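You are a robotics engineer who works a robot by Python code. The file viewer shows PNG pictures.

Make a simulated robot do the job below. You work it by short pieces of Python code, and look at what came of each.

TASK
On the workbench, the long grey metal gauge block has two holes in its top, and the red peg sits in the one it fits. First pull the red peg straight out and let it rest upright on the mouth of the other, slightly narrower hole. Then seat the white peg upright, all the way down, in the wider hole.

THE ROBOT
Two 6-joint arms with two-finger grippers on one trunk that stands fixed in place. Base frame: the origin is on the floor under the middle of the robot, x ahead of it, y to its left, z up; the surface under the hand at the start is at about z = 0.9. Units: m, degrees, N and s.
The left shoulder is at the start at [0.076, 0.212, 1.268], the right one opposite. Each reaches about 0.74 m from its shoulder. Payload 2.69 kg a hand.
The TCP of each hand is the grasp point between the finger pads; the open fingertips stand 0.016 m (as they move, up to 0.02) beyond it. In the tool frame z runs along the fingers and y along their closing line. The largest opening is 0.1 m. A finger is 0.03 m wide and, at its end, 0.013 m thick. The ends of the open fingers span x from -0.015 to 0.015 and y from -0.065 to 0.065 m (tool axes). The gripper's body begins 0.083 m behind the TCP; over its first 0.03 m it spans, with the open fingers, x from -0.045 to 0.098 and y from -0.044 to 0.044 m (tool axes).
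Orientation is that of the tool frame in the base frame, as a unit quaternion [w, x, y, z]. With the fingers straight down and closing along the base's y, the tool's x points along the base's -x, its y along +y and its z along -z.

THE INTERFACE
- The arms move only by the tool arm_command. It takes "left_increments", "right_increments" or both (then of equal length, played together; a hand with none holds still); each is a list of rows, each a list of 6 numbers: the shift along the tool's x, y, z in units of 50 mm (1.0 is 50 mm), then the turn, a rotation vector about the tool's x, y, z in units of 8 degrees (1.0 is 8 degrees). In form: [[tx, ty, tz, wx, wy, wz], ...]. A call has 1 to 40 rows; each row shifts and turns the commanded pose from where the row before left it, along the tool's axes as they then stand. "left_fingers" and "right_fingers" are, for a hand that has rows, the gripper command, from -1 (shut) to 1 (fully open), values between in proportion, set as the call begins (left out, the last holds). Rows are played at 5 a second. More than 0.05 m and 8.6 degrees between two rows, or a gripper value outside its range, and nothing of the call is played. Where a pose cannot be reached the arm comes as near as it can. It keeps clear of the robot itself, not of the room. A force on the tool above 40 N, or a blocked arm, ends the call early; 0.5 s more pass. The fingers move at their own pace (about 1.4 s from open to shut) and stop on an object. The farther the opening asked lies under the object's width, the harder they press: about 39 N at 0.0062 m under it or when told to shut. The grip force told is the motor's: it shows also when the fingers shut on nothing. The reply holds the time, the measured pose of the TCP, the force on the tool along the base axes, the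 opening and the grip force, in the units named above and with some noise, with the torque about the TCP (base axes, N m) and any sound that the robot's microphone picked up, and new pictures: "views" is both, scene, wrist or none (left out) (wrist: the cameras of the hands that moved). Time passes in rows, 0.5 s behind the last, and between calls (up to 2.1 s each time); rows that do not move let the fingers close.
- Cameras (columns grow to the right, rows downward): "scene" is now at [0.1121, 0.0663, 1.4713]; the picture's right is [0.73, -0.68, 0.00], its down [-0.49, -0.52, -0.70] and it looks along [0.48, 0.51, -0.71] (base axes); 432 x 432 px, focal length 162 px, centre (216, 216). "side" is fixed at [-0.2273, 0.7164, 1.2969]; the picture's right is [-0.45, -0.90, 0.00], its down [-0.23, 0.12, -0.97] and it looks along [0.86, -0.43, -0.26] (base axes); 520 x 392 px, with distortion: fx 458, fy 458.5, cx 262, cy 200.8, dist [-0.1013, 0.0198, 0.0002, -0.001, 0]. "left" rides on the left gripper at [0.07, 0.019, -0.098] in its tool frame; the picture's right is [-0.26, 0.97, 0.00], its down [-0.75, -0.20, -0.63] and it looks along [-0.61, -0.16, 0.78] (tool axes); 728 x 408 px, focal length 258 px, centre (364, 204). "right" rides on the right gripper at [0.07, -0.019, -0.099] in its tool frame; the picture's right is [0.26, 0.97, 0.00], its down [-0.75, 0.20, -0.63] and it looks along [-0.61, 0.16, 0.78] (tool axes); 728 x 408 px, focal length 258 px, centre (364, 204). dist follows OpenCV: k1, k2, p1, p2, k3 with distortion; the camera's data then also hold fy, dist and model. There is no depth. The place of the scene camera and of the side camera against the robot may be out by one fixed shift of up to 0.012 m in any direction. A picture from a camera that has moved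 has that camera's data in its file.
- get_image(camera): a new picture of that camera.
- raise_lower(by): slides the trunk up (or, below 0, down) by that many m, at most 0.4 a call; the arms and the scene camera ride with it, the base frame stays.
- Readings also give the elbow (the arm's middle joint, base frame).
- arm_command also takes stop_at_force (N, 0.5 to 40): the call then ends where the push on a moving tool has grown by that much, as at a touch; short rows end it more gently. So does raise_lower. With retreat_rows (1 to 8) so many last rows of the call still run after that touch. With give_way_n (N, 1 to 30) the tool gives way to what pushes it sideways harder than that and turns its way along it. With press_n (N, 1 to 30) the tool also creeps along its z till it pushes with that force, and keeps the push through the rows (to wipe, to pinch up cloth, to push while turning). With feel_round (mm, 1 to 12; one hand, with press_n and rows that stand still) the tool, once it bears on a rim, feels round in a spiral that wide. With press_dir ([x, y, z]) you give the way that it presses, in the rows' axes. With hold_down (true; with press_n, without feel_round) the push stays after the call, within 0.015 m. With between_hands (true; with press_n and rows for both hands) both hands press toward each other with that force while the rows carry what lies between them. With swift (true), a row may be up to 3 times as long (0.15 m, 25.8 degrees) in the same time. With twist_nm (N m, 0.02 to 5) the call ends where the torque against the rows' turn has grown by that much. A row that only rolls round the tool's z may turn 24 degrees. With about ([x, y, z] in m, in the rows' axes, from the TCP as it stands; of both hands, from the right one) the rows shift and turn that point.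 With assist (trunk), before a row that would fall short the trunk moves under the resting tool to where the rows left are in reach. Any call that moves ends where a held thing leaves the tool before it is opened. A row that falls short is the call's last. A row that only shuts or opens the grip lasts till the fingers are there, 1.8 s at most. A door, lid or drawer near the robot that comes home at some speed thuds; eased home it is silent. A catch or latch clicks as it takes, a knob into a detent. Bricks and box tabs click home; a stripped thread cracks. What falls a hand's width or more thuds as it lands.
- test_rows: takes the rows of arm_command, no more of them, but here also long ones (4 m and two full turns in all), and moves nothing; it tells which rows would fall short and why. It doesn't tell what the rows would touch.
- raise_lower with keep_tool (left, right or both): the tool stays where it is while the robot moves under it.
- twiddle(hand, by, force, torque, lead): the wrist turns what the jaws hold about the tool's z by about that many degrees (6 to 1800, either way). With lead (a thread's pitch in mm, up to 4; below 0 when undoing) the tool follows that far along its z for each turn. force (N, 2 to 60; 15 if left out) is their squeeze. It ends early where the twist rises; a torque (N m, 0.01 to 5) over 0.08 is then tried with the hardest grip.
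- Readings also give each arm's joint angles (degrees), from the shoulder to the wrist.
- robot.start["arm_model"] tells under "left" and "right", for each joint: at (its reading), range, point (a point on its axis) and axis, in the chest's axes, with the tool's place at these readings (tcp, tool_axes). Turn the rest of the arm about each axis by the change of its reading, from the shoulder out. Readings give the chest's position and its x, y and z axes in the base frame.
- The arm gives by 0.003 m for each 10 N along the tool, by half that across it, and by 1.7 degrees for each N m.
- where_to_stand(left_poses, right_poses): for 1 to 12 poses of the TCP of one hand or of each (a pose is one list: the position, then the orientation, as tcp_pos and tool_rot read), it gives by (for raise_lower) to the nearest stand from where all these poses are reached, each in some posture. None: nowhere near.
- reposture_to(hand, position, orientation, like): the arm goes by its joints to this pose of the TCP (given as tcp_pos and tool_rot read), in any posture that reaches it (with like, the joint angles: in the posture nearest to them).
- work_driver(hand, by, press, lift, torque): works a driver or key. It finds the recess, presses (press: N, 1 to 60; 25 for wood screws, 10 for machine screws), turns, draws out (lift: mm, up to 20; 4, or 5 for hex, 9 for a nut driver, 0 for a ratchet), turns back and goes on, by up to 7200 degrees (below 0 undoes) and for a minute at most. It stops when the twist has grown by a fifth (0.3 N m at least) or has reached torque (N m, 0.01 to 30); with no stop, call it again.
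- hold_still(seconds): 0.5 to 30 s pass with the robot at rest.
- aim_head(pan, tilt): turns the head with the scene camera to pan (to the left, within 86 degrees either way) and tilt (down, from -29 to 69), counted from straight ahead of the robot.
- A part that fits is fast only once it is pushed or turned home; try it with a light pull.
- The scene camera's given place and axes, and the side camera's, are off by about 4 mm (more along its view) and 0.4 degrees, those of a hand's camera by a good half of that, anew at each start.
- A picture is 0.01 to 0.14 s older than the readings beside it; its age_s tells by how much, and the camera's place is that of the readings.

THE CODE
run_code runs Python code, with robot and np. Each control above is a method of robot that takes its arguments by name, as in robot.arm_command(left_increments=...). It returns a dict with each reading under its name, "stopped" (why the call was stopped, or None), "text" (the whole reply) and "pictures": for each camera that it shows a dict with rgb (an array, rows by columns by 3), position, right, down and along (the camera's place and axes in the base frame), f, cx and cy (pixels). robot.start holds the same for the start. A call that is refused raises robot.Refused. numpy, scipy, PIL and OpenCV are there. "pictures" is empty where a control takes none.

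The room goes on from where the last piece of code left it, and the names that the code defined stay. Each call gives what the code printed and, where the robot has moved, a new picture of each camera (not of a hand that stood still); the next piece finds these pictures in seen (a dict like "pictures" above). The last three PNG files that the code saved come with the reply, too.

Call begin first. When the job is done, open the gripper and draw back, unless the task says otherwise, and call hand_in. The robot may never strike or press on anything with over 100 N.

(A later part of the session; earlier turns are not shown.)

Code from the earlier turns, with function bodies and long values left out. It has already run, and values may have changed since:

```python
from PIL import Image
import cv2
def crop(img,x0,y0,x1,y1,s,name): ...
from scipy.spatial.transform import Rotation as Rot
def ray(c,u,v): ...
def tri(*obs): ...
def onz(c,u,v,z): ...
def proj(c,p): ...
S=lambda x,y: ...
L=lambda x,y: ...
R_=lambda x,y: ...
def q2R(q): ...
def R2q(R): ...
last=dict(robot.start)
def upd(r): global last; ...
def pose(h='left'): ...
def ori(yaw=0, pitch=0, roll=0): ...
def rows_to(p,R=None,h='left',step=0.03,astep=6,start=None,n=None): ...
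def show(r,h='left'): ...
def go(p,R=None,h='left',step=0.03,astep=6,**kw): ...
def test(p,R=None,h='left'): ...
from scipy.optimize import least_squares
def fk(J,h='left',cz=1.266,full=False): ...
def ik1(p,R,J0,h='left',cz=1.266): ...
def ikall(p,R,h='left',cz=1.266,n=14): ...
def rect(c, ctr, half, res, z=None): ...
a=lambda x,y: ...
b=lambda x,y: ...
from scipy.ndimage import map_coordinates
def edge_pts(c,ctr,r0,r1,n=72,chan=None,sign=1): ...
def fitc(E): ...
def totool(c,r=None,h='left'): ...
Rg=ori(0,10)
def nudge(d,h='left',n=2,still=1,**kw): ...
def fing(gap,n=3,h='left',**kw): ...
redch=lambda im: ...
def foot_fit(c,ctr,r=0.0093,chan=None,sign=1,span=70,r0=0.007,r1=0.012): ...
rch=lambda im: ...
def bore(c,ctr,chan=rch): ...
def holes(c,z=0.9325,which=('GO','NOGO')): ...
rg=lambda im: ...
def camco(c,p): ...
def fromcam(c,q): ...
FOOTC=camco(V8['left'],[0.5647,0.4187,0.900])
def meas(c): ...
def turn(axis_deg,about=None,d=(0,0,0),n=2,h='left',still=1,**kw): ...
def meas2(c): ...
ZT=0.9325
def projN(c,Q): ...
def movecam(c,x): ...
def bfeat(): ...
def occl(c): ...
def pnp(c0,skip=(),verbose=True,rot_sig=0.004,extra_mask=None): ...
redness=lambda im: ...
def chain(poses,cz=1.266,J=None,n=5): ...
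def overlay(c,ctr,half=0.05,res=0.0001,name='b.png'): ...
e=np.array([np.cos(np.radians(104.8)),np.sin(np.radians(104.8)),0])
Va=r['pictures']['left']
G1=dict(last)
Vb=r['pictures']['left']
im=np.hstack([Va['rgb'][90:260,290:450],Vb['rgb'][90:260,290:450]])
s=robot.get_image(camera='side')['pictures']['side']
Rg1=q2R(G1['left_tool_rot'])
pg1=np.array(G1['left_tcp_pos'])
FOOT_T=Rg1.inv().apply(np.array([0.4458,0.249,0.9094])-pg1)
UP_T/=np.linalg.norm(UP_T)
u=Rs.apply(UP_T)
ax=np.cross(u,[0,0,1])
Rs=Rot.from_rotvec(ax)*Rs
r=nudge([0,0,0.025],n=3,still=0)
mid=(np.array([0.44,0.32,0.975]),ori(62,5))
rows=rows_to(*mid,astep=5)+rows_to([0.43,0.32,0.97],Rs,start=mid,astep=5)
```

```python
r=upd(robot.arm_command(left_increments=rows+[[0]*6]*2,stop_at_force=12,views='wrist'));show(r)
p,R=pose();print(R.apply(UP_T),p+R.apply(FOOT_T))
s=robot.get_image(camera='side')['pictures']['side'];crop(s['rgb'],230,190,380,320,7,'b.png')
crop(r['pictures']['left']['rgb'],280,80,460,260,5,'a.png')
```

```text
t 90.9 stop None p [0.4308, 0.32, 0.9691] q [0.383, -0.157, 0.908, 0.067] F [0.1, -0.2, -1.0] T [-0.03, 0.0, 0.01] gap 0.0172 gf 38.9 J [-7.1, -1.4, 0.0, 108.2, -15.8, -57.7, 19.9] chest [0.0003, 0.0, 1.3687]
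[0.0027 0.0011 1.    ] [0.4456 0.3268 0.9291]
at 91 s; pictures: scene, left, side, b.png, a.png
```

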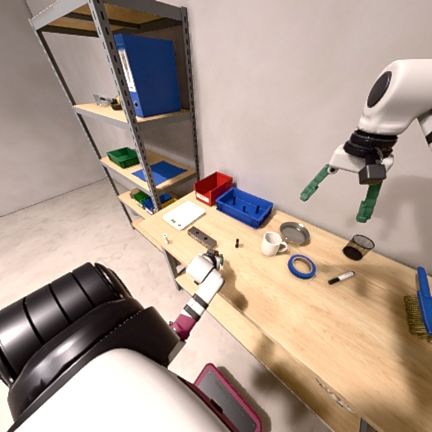

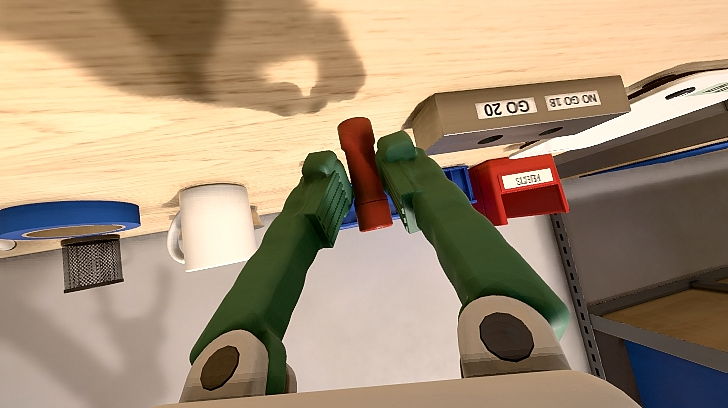

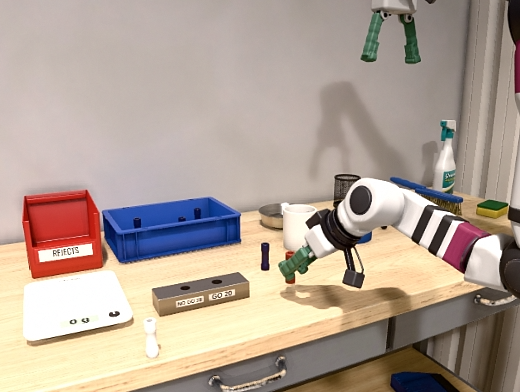

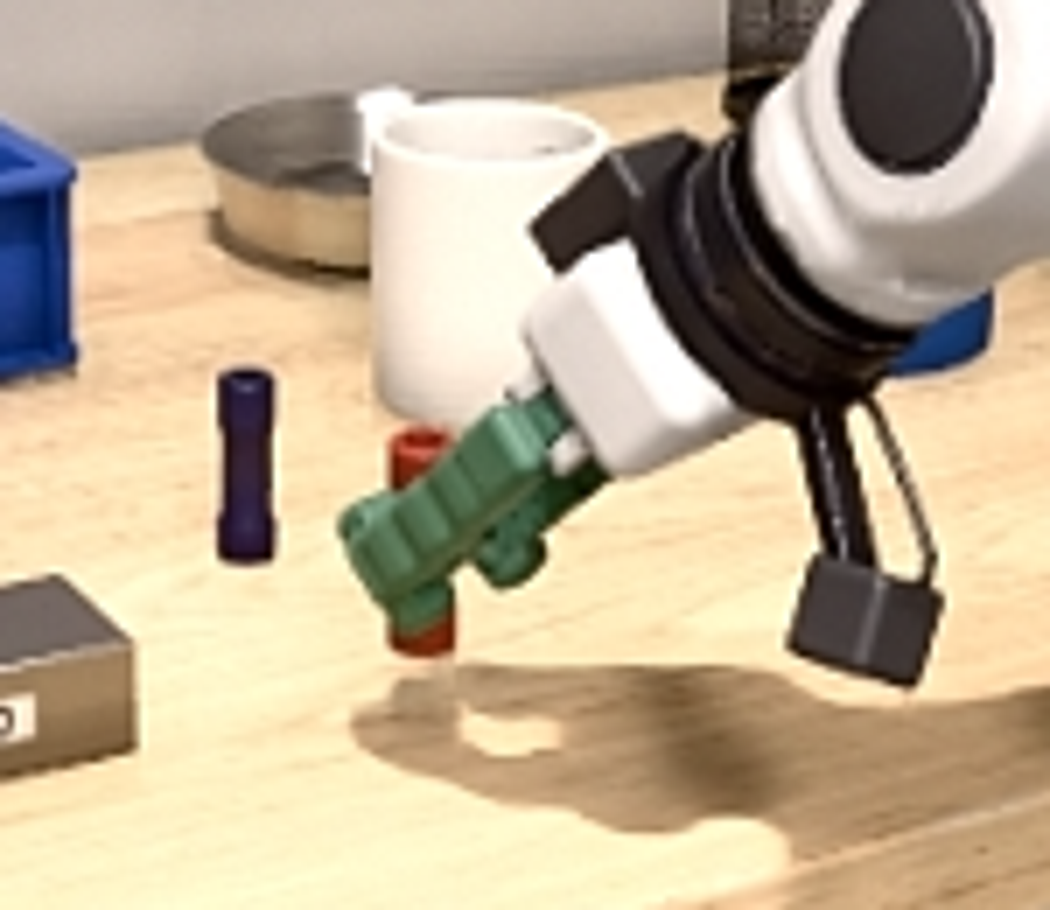

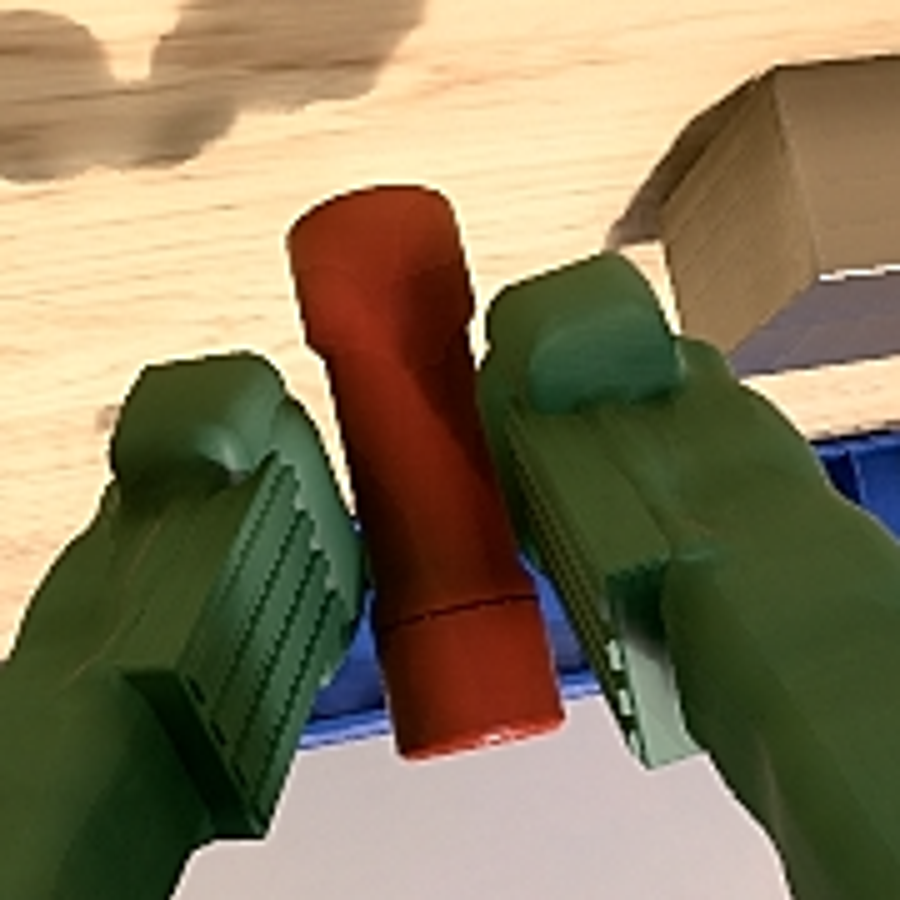

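```python
r=nudge([0,0,-0.022],n=6,still=0,stop_at_force=3)
r=nudge([0,0,-0.012],n=16,still=0,stop_at_force=2.5)
r=upd(robot.hold_still(seconds=0.6));print(r['left_mean force']);show(r)
s=robot.get_image(camera='side')['pictures']['side'];crop(s['rgb'],250,220,340,320,9,'b.png')
```

```text
t 92.6 stop None p [0.4307, 0.3202, 0.9477] q [0.382, -0.157, 0.908, 0.067] F [0.5, 0.4, -0.4] T [-0.05, -0.02, -0.01] gap 0.0172 gf 38.8 J [-7.5, -1.4, 0.0, 102.9, -16.8, -52.4, 21.8] chest [0.0003, -0.0001, 1.3687]
t 96.2 stop stopped in row 15 (left hand): the force on the tool changed by as much as was asked; the commanded pose now lies on the row's line, as far along as the tool got p [0.4307, 0.3201, 0.9389] q [0.382, -0.157, 0.908, 0.067] F [-0.5, -0.9, 0.8] T [-0.02, -0.03, -0.01] gap 0.0172 gf 39.6 J [-7.6, -1.2, 0.0, 100.9, -17.2, -50.4, 22.6] chest [0.0001, -0.0002, 1.3687]
[-0.58, -0.22, 0.77]
t 96.8 stop None p [0.431, 0.3202, 0.9389] q [0.382, -0.157, 0.908, 0.067] F [-0.5, 0.0, 0.6] T [0.03, 0.02, 0.02] gap 0.0172 gf 39.0 J [-7.5, -1.2, 0.0, 100.8, -17.2, -50.4, 22.6] chest [0.0002, -0.0001, 1.3687]
at 97 s; pictures: scene, left, side, b.png
```

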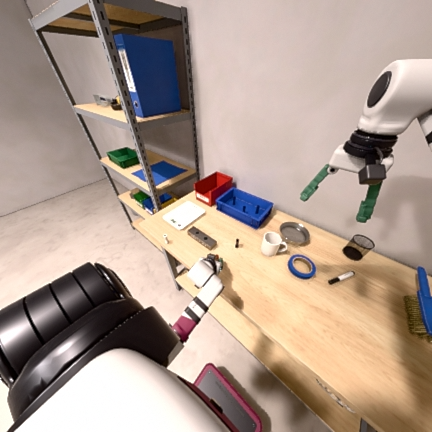

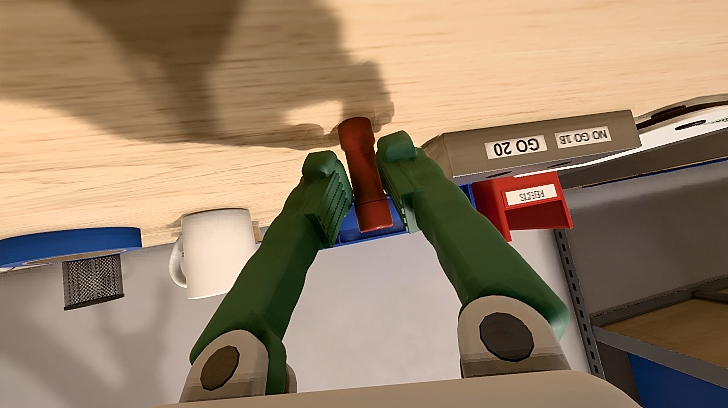

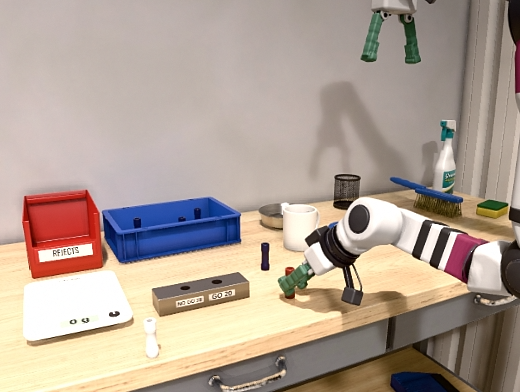

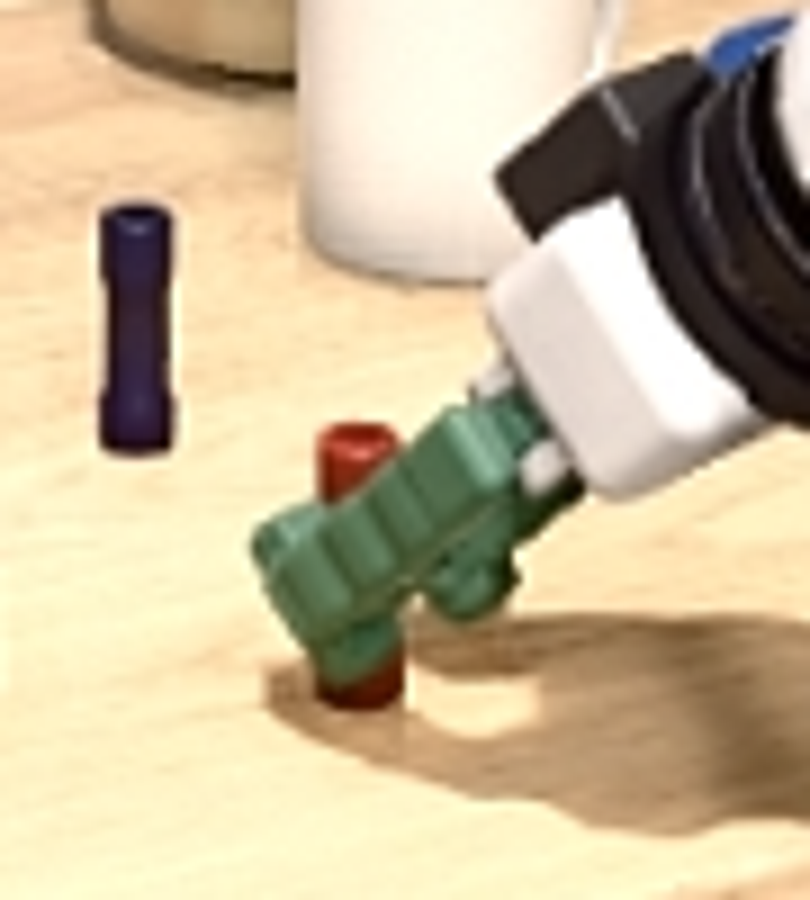

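```python
r=fing(0.021,n=4)
r=fing(0.042,n=4,views='wrist')
s=robot.get_image(camera='side')['pictures']['side'];crop(s['rgb'],250,220,340,320,9,'b.png')
```

```text
t 97.9 stop None p [0.4312, 0.3203, 0.9387] q [0.382, -0.157, 0.908, 0.067] F [0.0, -0.6, 0.3] T [-0.02, 0.02, -0.01] gap 0.0211 gf 0.1 J [-7.5, -1.2, 0.0, 100.8, -17.2, -50.3, 22.6] chest [0.0003, -0.0001, 1.3687]
t 99.5 stop None p [0.4305, 0.3197, 0.9385] q [0.382, -0.157, 0.908, 0.067] F [0.1, 0.8, 0.4] T [0.03, 0.0, -0.01] gap 0.0416 gf 0.0 J [-7.6, -1.3, 0.0, 100.9, -17.2, -50.3, 22.6] chest [0.0003, 0.0, 1.3687]
at 100 s; pictures: scene, left, side, b.png
```

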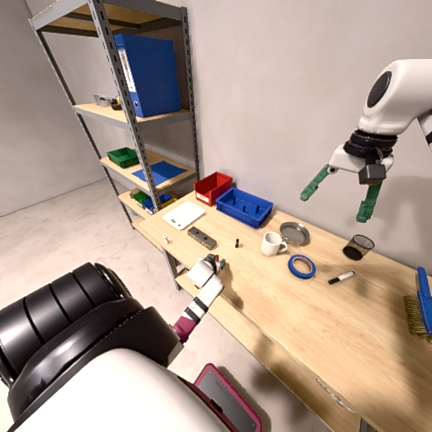

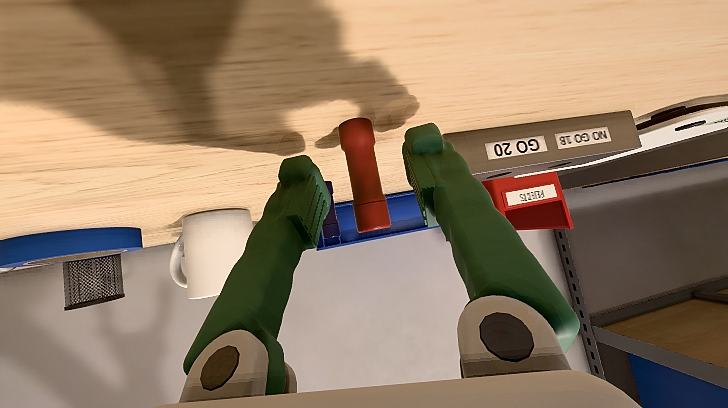

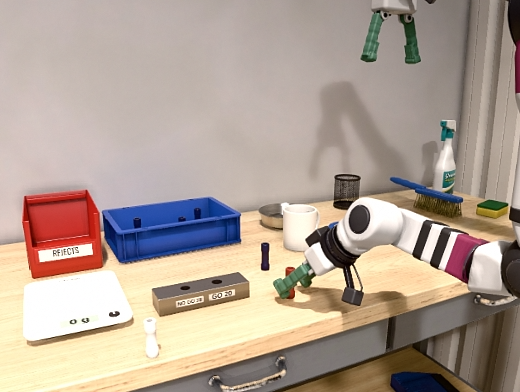

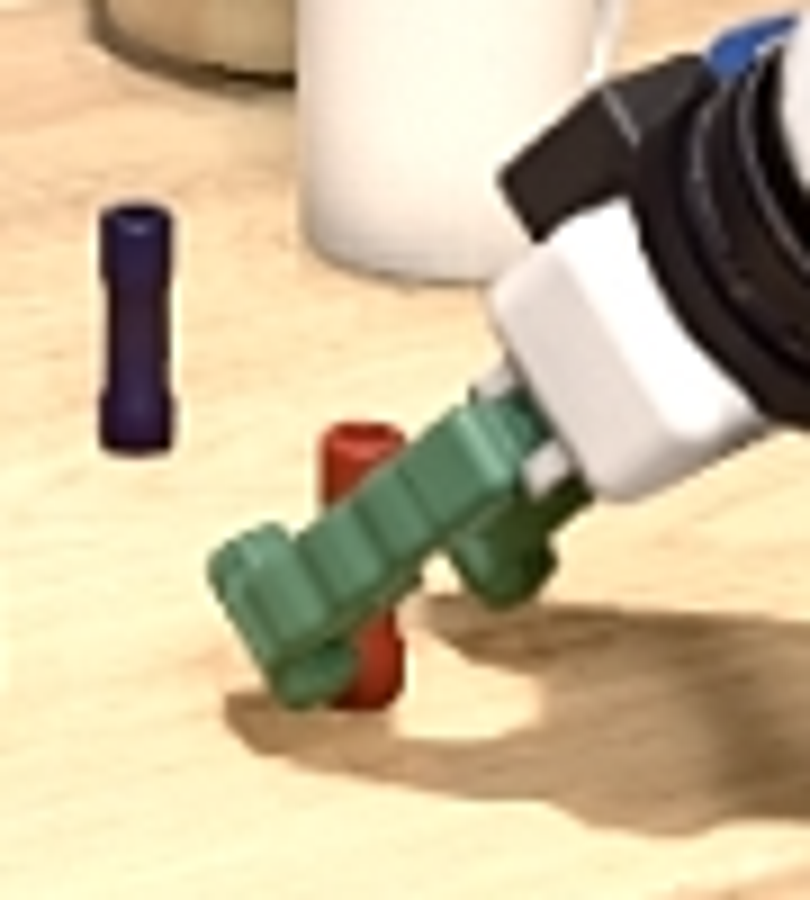

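```python
r=nudge([0,0,0.055],n=8,still=0,stop_at_force=4)
test([0.44,0.327,0.995],Rg)
r=go([0.44,0.327,0.995],Rg,step=0.01,astep=5)
r=upd(robot.arm_command(left_increments=[[0]*6]*2,views='wrist'));show(r)
V19=r['pictures'];c=V19['left']
print(foot_fit(c,[0.4455,0.327,0.9005],r=0.00935),bore(c,[0.4455,0.327,0.9594]))
crop(c['rgb'],280,80,460,260,5,'a.png')
```

```text
t 102.1 stop None p [0.4301, 0.32, 0.9946] q [0.382, -0.157, 0.908, 0.067] F [-0.2, -0.4, 0.2] T [0.0, 0.01, -0.01] gap 0.0416 gf 0.0 J [-6.2, -1.3, 0.0, 113.6, -15.0, -63.9, 18.4] chest [0.0003, 0.0, 1.3687]
every row is in reach
t 104.4 stop None p [0.4411, 0.3278, 0.9939] q [0.091, -0.002, 0.996, 0.0] F [-0.2, -0.4, 0.0] T [0.01, 0.06, 0.03] gap 0.0416 gf 0.1 J [14.7, 18.2, 0.0, 103.6, 18.7, -106.6, 9.0] chest [0.0006, 0.0001, 1.3687]
t 105.0 stop None p [0.4409, 0.3277, 0.994] q [0.09, -0.002, 0.996, 0.0] F [0.4, 0.1, 0.6] T [-0.01, 0.0, -0.02] gap 0.0416 gf 0.1 J [14.8, 18.2, 0.0, 103.7, 18.7, -106.7, 9.0] chest [0.0006, 0.0001, 1.3687]
(array([0.4423, 0.3246, 0.9005]), 0.00935, np.float64(4.625051046058121e-05)) (array([0.4425, 0.3252, 0.9594]), np.float64(0.006273980563297893), np.float64(0.00039152506268203945))
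at 105 s; pictures: scene, left, side, a.png
```

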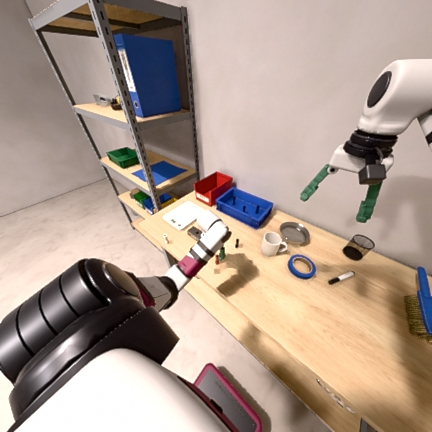

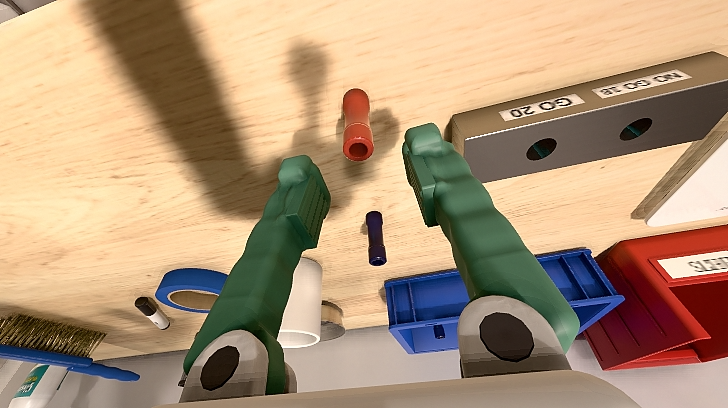

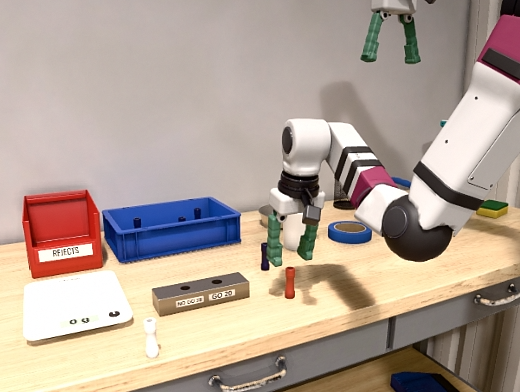

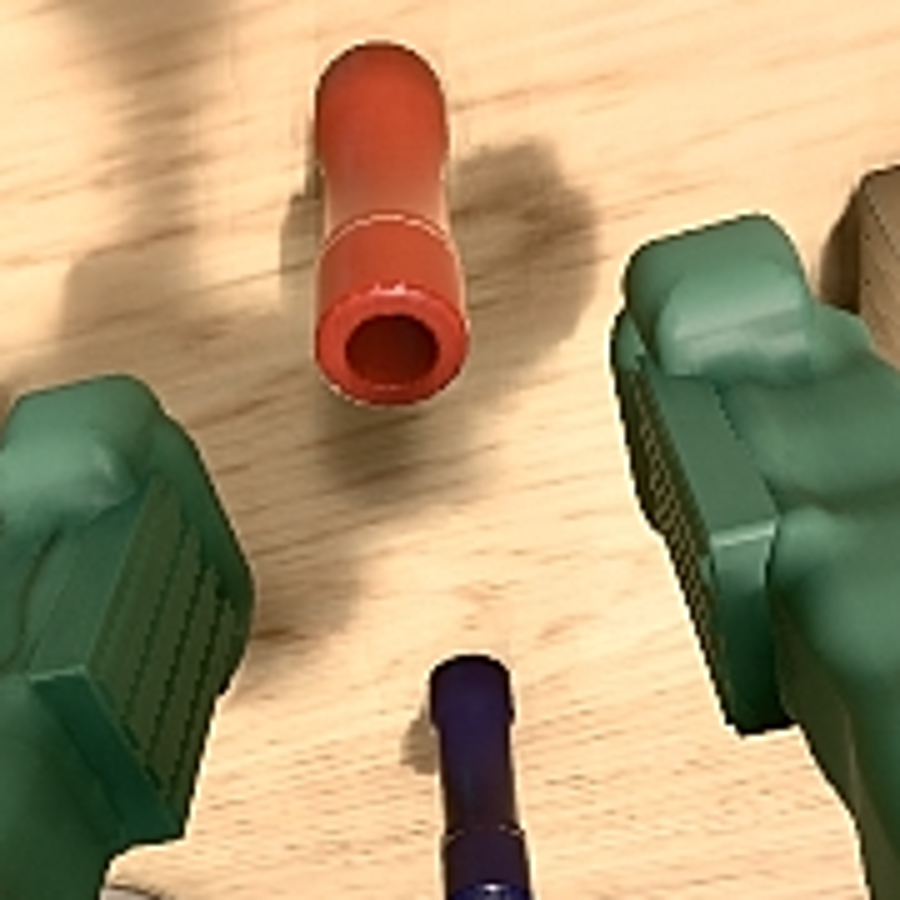

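```python
def to_red(c,guess):
    f_=foot_fit(c,guess,r=0.00935,chan=redness,sign=-1);d=f_[0]-fromcam(c,FOOTC)+[0,0.0003,0];print('foot',f_[0],round(f_[2]*1000,2),'move',d*1000);return d,f_[0]
d,ft=to_red(c,[0.4423,0.3246,0.9003])
r=nudge(d,n=10,still=2,stop_at_force=3,views='wrist')
d,ft=to_red(r['pictures']['left'],[ft[0],ft[1],0.9003])
r=fing(0.026,views='wrist')
d,ft=to_red(r['pictures']['left'],[ft[0],ft[1],0.9003])
crop(r['pictures']['left']['rgb'],280,100,460,280,6,'a.png')
```

```text
foot [0.4423 0.3246 0.9003] 0.1 move [ -0.1137  -1.6238 -41.1254]
t 107.6 stop None p [0.4419, 0.3243, 0.9536] q [0.09, -0.002, 0.996, 0.0] F [-0.2, -0.3, 0.4] T [0.0, 0.01, 0.0] gap 0.0416 gf 0.0 J [13.4, 15.2, 0.0, 96.0, 15.1, -98.3, 5.8] chest [0.0004, 0.0, 1.3687]
foot [0.442  0.3248 0.9003] 0.06 move [-0.0508  0.6285 -1.4432]
t 108.8 stop None p [0.4421, 0.3244, 0.9535] q [0.09, -0.002, 0.996, 0.0] F [-0.5, 0.2, -0.1] T [0.0, 0.0, 0.0] gap 0.0254 gf 0.1 J [13.4, 15.2, 0.0, 95.9, 15.1, -98.2, 5.8] chest [0.0004, 0.0, 1.3687]
foot [0.4421 0.3247 0.9003] 0.15 move [-0.1664  0.4192 -1.3434]
at 109 s; pictures: scene, left, side, a.png
```

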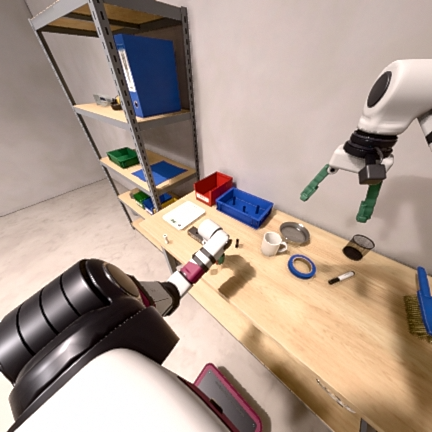

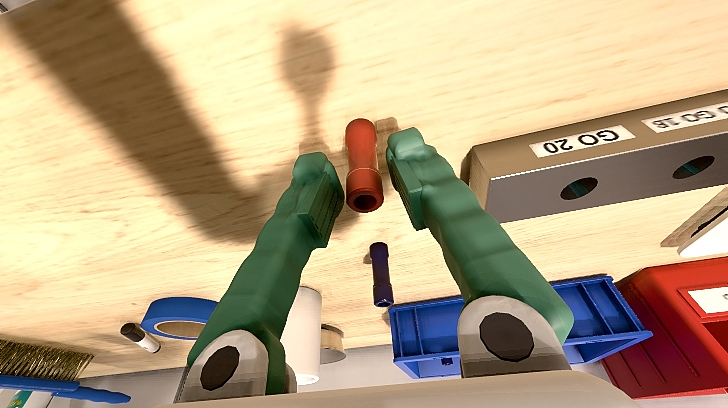

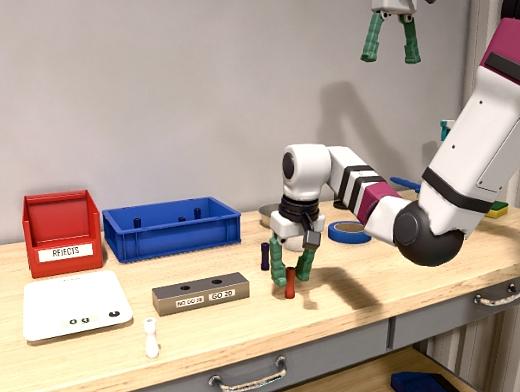

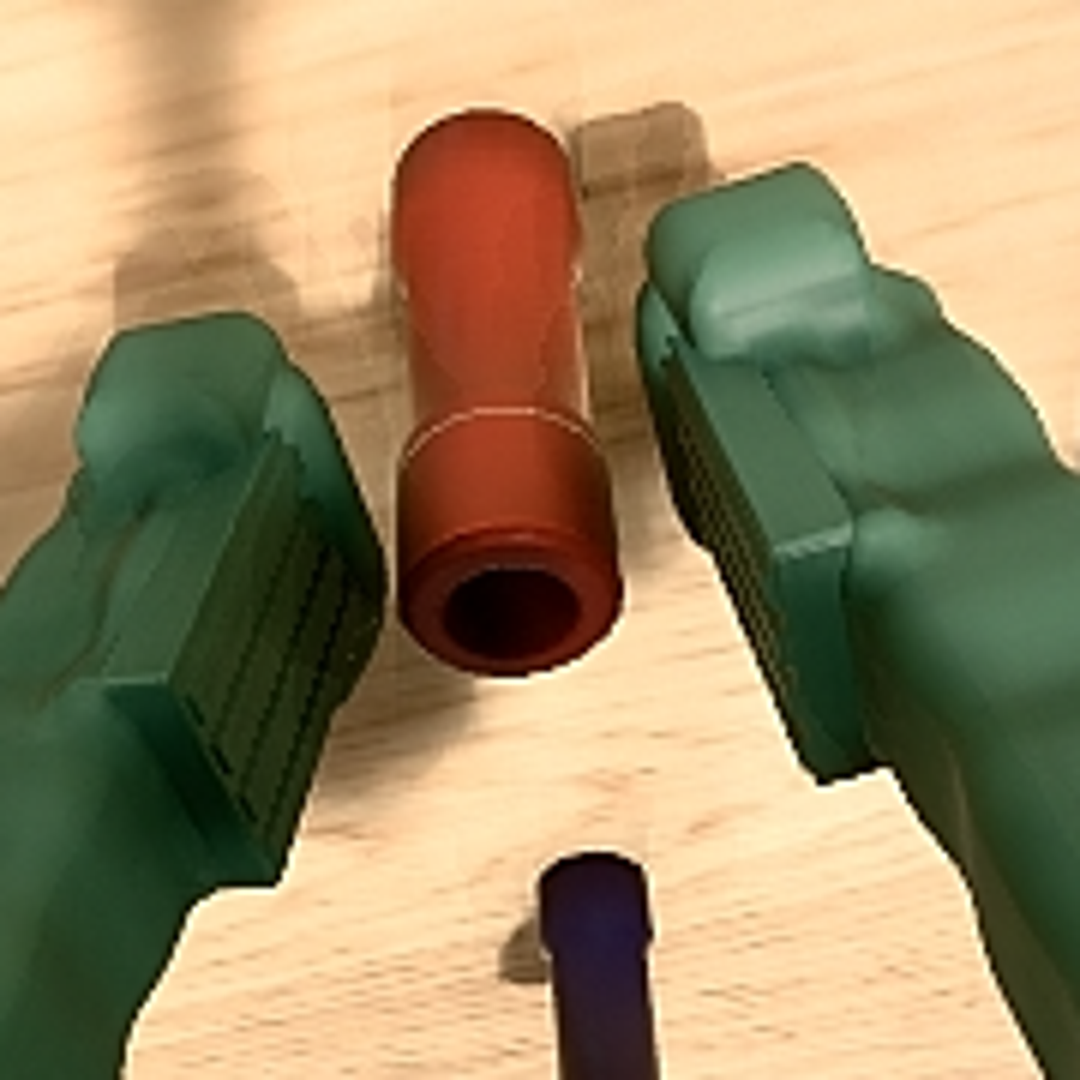

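```python
Vfree=r['pictures']['left']
def pegpose(c,guess,z0=0.9003):
    f_=foot_fit(c,[guess[0],guess[1],z0],r=0.00935,chan=redness,sign=-1)[0]
    # far arc of the top collar
    img=np.asarray(c['rgb']).astype(float);g=img[...,1];ctr=np.array([guess[0],guess[1],z0+0.058])
    for it in range(3):
        a0=np.arctan2(*(ctr-np.array(c['position']))[1::-1]);E=[];rr=np.arange(0.0068,0.011,0.00005)
        for t in a0+np.radians(np.linspace(-55,55,41)):
            Q=ctr+rr[:,None]*np.array([np.cos(t),np.sin(t),0]);uv=projN(c,Q)
            s=map_coordinates(g,[uv[:,1]-0.5,uv[:,0]-0.5],order=3);E.append(Q[np.gradient(s).argmax()][:2])
        E=np.array(E);s=least_squares(lambda x:np.hypot(E[:,0]-x[0],E[:,1]-x[1])-0.0087,ctr[:2],loss='soft_l1',f_scale=0.0001);ctr[:2]=s.x
    print('foot',f_,'top',ctr,'top-foot mm',(ctr-f_)[:2]*1000);return f_,ctr
f0,t0=pegpose(Vfree,ft)
r=fing(0.021)
r=fing(0.013,n=4,views='wrist');Vh=r['pictures']['left'];G2=dict(last)
f1,t1=pegpose(Vh,ft)
im=np.hstack([Vfree['rgb'][105:225,320:410],Vh['rgb'][105:225,320:410]]);Image.fromarray(im).resize((1260,840),Image.BICUBIC).save('a.png')
```

```text
foot [0.4421 0.3247 0.9003] top [0.441  0.325  0.9583] top-foot mm [-1.0897  0.3169]
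t 110.0 stop None p [0.4419, 0.3242, 0.9539] q [0.09, -0.002, 0.996, -0.001] F [-0.3, 0.2, -0.7] T [-0.02, 0.01, 0.0] gap 0.0205 gf 0.0 J [13.4, 15.2, 0.0, 96.1, 15.1, -98.4, 5.8] chest [0.0004, 0.0, 1.3687]
t 111.6 stop None p [0.4423, 0.3245, 0.9536] q [0.09, -0.002, 0.996, -0.001] F [0.0, -0.5, 0.4] T [-0.01, 0.03, 0.0] gap 0.0179 gf 21.6 J [13.5, 15.3, 0.0, 95.8, 15.2, -98.2, 5.8] chest [0.0003, 0.0, 1.3687]
foot [0.4423 0.3248 0.9003] top [0.4412 0.3255 0.9583] top-foot mm [-1.0988  0.6856]
at 112 s; pictures: scene, left, side, a.png
```

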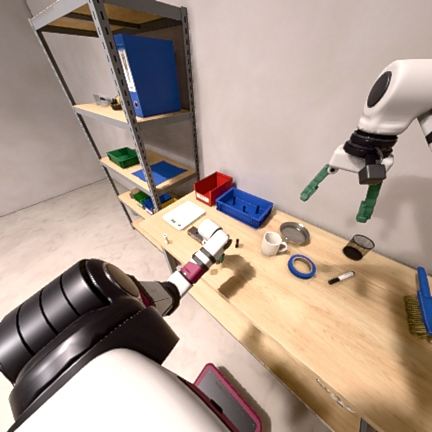

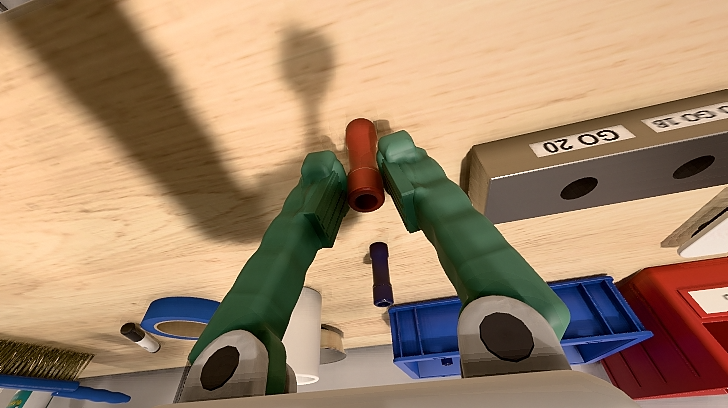

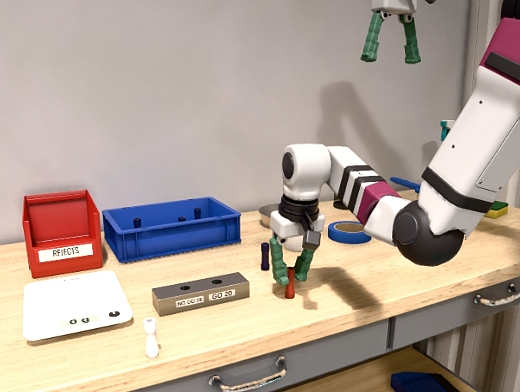

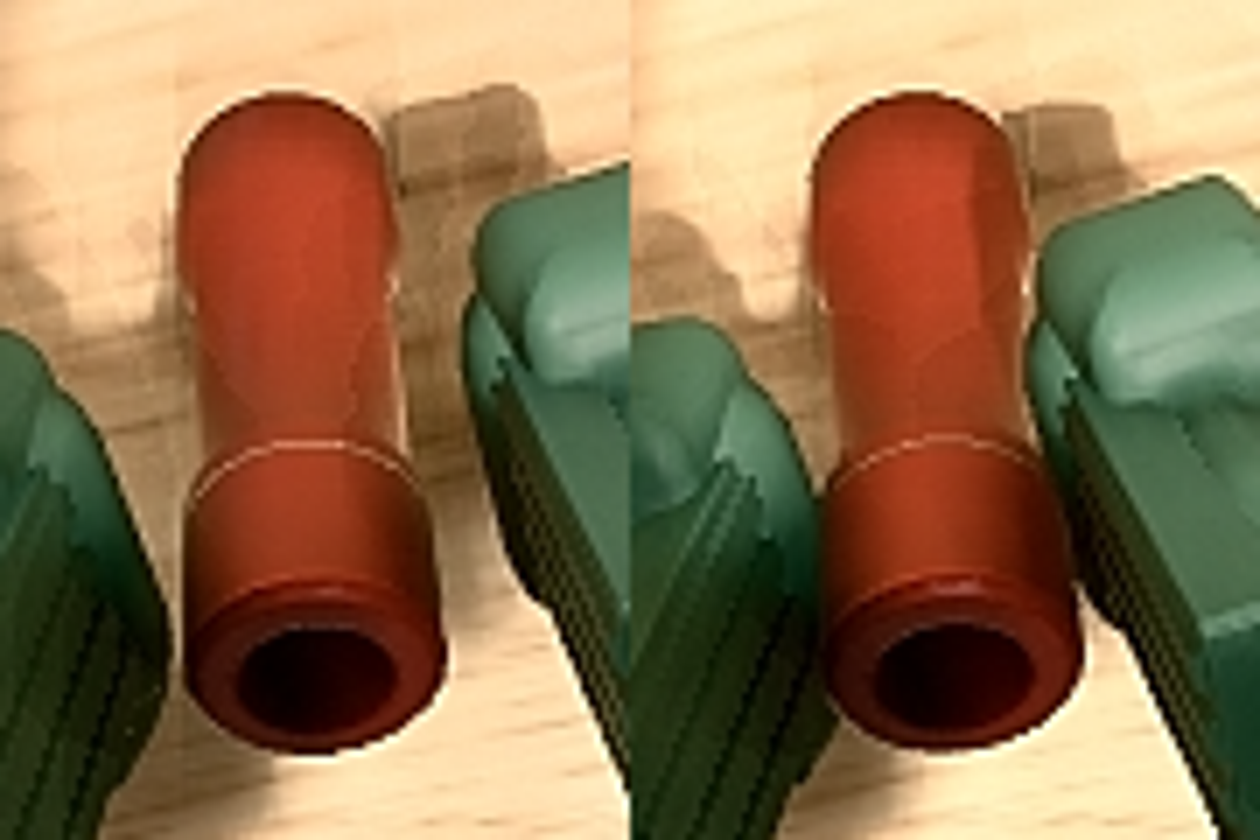

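```python
FOOTC3=camco(Vh,f1);UPC=camco(Vh,f1+np.r_[(t1-f1)[:2]-(t0-f0)[:2],0.058])-FOOTC3
NG=np.array([0.4974,0.508,ZT])
def meas3(c0,name=None,fit=True):
    f00=fromcam(c0,FOOTC3)
    c=pnp(c0,skip=('ng',) if f00[2]<ZT+0.03 else ())
    f=fromcam(c,FOOTC3);u=fromcam(c,FOOTC3+UPC)-f
    out=(f-NG)*1000
    msg=f'foot {out.round(2)} lean deg {np.degrees(u[:2]/u[2]).round(2)}'
    if fit and out[2]<3:
        g=foot_fit(c,[f[0],f[1],ZT+0.0005],r=0.00935,chan=redness,sign=-1,span=80);msg+=f' | if touching: {((g[0]-NG)*1000)[:2].round(2)}'
    print(msg)
    if name:
        im=rect(c,NG,0.016,0.00004).copy();n=im.shape[0];cv2.circle(im,(n//2,n//2),int(0.0089/0.00004),(0,255,255),1);Image.fromarray(im).save(name)
    return out/1000
r=nudge([0,0,0.055],n=7,still=0,stop_at_force=6)
test([0.496,0.507,1.008],Rg)
r=go([0.496,0.507,1.008],Rg,step=0.015)
r=upd(robot.arm_command(left_increments=[[0]*6]*2,views='wrist'));show(r)
o=meas3(r['pictures']['left'],'a.png')
```

```text
t 114.2 stop None p [0.4397, 0.3255, 1.0091] q [0.09, -0.002, 0.996, -0.001] F [0.4, 1.1, 0.1] T [0.0, -0.01, 0.03] gap 0.0179 gf 21.9 J [15.6, 18.9, 0.0, 106.0, 19.8, -109.7, 10.2] chest [0.0003, 0.0, 1.3687]
every row is in reach
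t 117.3 stop None p [0.4967, 0.5059, 1.0083] q [0.085, 0.001, 0.996, 0.001] F [0.3, -0.6, -0.5] T [0.02, 0.0, 0.02] gap 0.0179 gf 22.0 J [33.0, 41.5, 0.0, 56.7, 39.0, -86.2, -12.1] chest [0.0003, 0.0001, 1.3687]
t 117.7 stop None p [0.497, 0.5057, 1.0081] q [0.085, 0.001, 0.996, 0.001] F [-0.2, -0.3, 0.3] T [-0.01, -0.03, 0.01] gap 0.0179 gf 21.5 J [33.0, 41.5, 0.0, 56.8, 38.9, -86.2, -12.0] chest [0.0005, 0.0002, 1.3687]
dx mm [ 1.0665 -0.6902 -0.543 ] deg [-0.2404 -0.0361 -0.0807] {'go': (48, 0.01), 'x1': (19, 0.02), 'y0': (16, -0.03), 'y1': (16, 0.02)} mad 0.07
foot [ 1.73 -1.61 20.68] lean deg [0.51 0.4 ]
at 118 s; pictures: scene, left, side, a.png
```

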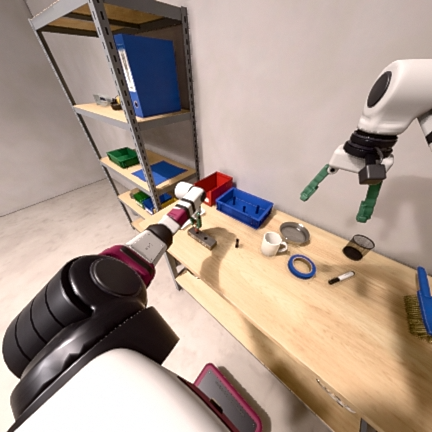

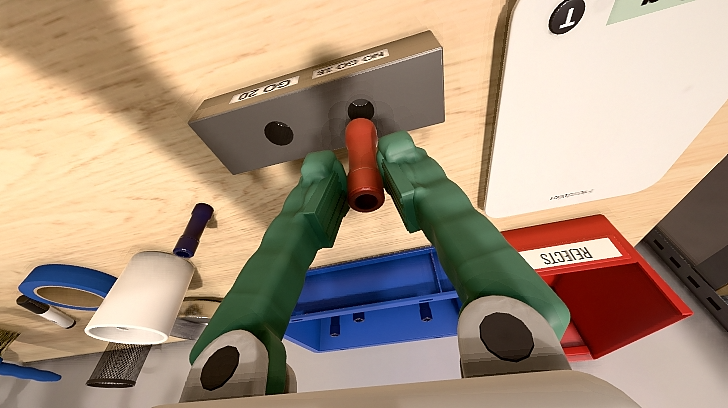

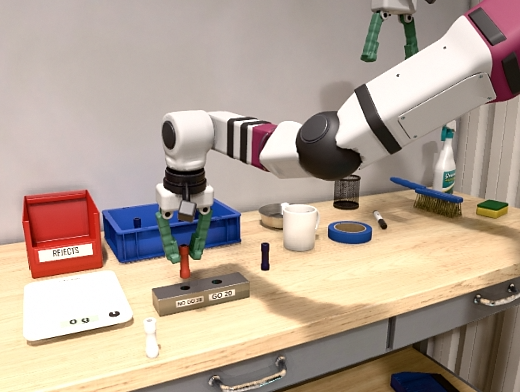

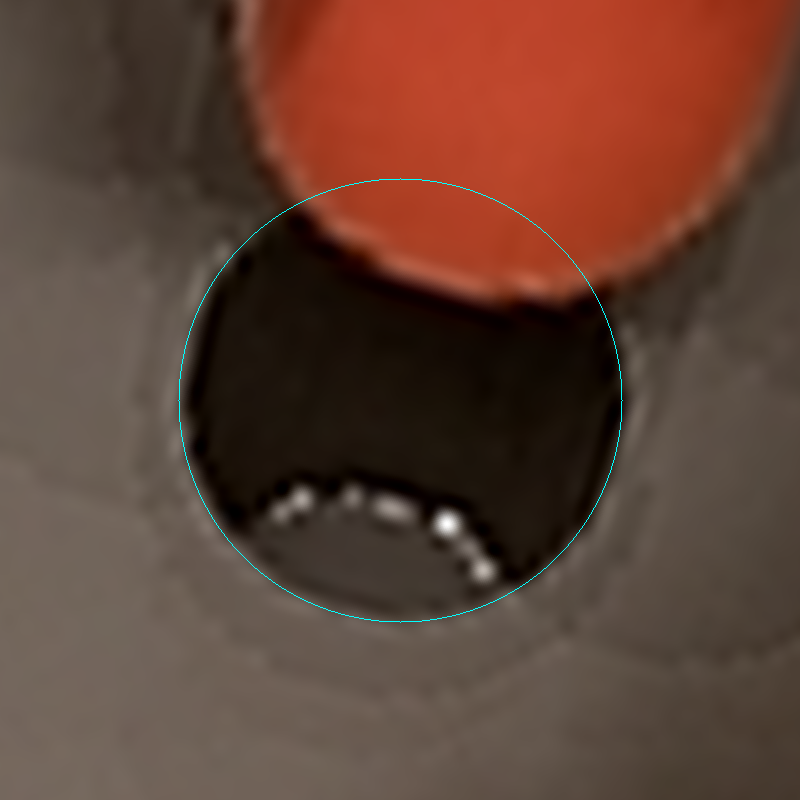

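```python
c=r['pictures']['left']
r=turn([0.25,-0.5,0],about=fromcam(c,FOOTC3),d=[-o[0],-o[1],-0.012],n=4,still=2,views='wrist');o=meas3(r['pictures']['left'])
r=nudge([-o[0],-o[1],-(o[2]-0.003)],n=4,still=2,views='wrist',stop_at_force=3);o=meas3(r['pictures']['left'],'a.png')
```

```text
t 119.0 stop None p [0.4959, 0.5083, 0.9973] q [0.089, 0.003, 0.996, 0.003] F [0.3, 0.0, 0.7] T [-0.04, 0.03, -0.03] gap 0.0179 gf 22.0 J [32.5, 41.0, 0.0, 55.2, 38.5, -83.8, -13.0] chest [0.0005, 0.0002, 1.3687]
dx mm [-0.3219  0.1623 -1.6039] deg [-0.1913 -0.1429 -0.0264] {'go': (48, 0.04), 'x1': (17, -0.07), 'y0': (16, -0.02), 'y1': (16, 0.02)} mad 0.084
foot [-0.17  0.95  9.4 ] lean deg [-0.02  0.14]
t 120.4 stop None p [0.4955, 0.5071, 0.9904] q [0.089, 0.003, 0.996, 0.003] F [-0.1, 0.0, 0.4] T [0.05, 0.01, 0.01] gap 0.0179 gf 22.0 J [32.9, 40.3, 0.0, 53.2, 38.0, -82.5, -13.8] chest [0.0004, 0.0001, 1.3687]
dx mm [ 0.1229  0.2109 -2.3029] deg [-0.3079 -0.1648 -0.1483] {'go': (48, -0.01), 'x1': (16, -0.07), 'y0': (16, -0.04), 'y1': (16, 0.01)} mad 0.063
foot [0.75 0.15 3.04] lean deg [-0.05  0.15]
at 120 s; pictures: scene, left, side, a.png
```

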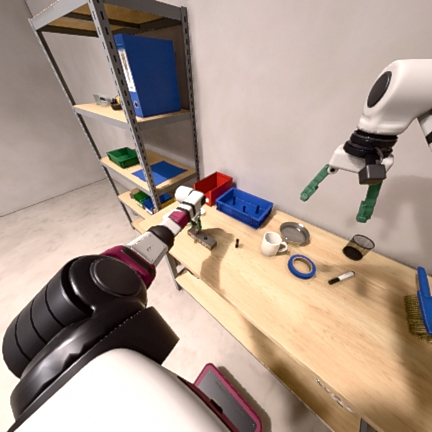

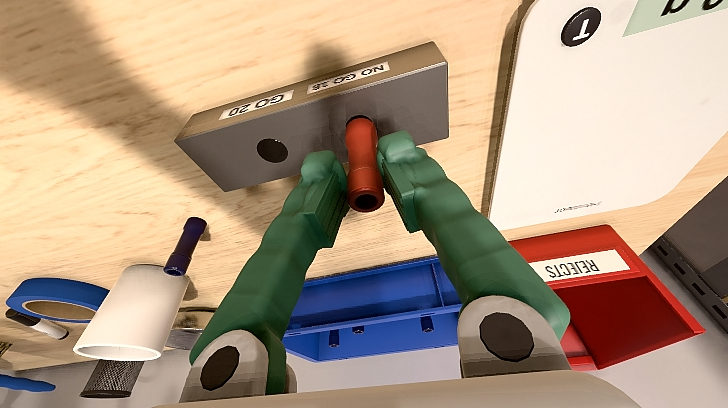

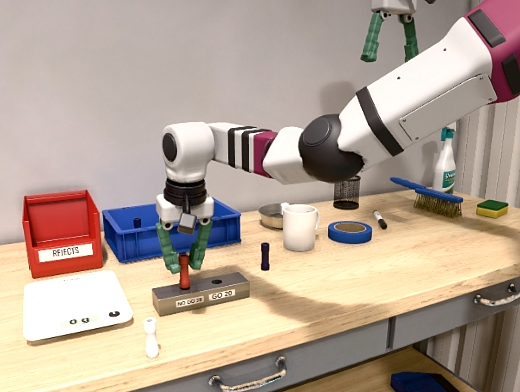

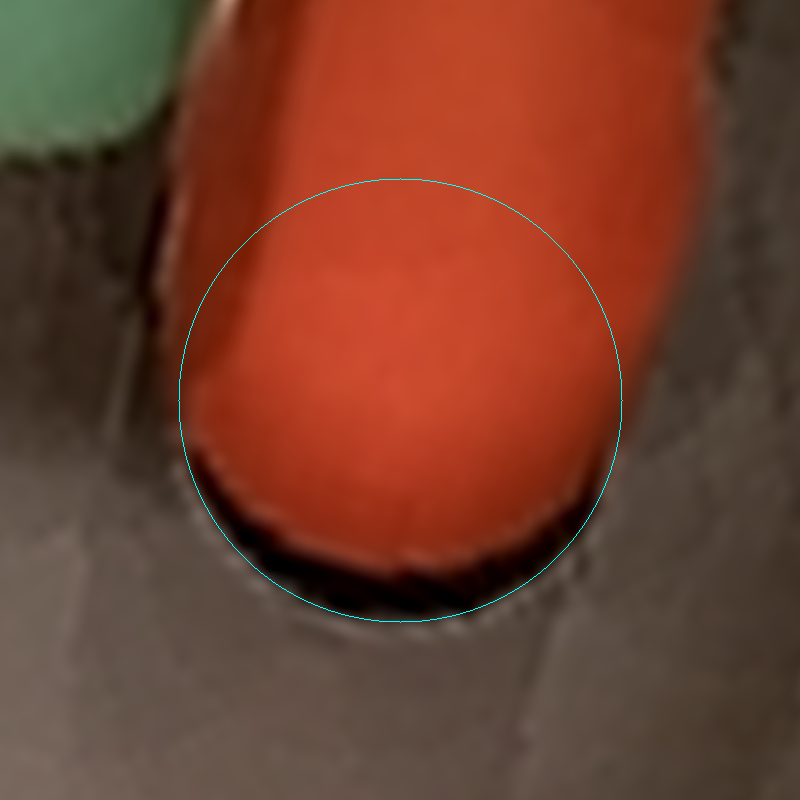

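```python
r=nudge([-0.001,-0.0001,-0.0012],n=3,still=2,views='wrist',stop_at_force=3);o=meas3(r['pictures']['left'])
r=nudge([0,0,-0.005],n=14,still=0,stop_at_force=2.5)
r=upd(robot.hold_still(seconds=0.8));print(r['left_mean force']);show(r)
o=meas3(robot.get_image(camera='left')['pictures']['left'],'a.png')
```

```text
t 121.6 stop None p [0.4964, 0.5081, 0.9891] q [0.089, 0.003, 0.996, 0.003] F [0.1, -1.3, 0.5] T [0.0, -0.02, 0.03] gap 0.0179 gf 21.8 J [32.7, 40.2, 0.0, 53.4, 37.9, -82.4, -13.7] chest [0.0004, 0.0001, 1.3687]
dx mm [ 0.1699  0.1247 -0.8171] deg [-0.2916 -0.1313 -0.1017] {'go': (48, 0.03), 'x1': (16, -0.03), 'y0': (16, -0.07), 'y1': (16, 0.05)} mad 0.078
foot [-0.14 -0.38  1.8 ] lean deg [0.08 0.15] | if touching: [ 0.75 -0.47]
t 124.0 stop stopped in row 9 (left hand): the force on the tool changed by as much as was asked; the commanded pose now lies on the row's line, as far along as the tool got p [0.4949, 0.5067, 0.9869] q [0.089, 0.003, 0.996, 0.003] F [0.3, -0.3, 0.5] T [0.0, -0.02, 0.02] gap 0.0179 gf 21.9 J [32.9, 40.0, 0.0, 52.4, 37.8, -81.8, -14.1] chest [0.0002, 0.0001, 1.3687]
[0.06, 0.05, 0.46]
t 124.8 stop None p [0.4949, 0.5067, 0.9869] q [0.089, 0.003, 0.996, 0.003] F [-0.5, -0.1, -0.6] T [0.01, 0.01, -0.02] gap 0.0179 gf 22.0 J [32.9, 40.0, 0.0, 52.5, 37.8, -81.8, -14.1] chest [0.0002, 0.0, 1.3687]
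dx mm [ 0.0446 -0.6949 -1.8337] deg [-0.2662 -0.115  -0.0597] {'go': (48, 0.05), 'x1': (14, -0.07), 'y0': (16, -0.08), 'y1': (16, 0.05)} mad 0.098
foot [-0.51  0.33 -0.86] lean deg [-0.01  0.11] | if touching: [-1.14  0.58]
at 125 s; pictures: scene, left, side, a.png
```

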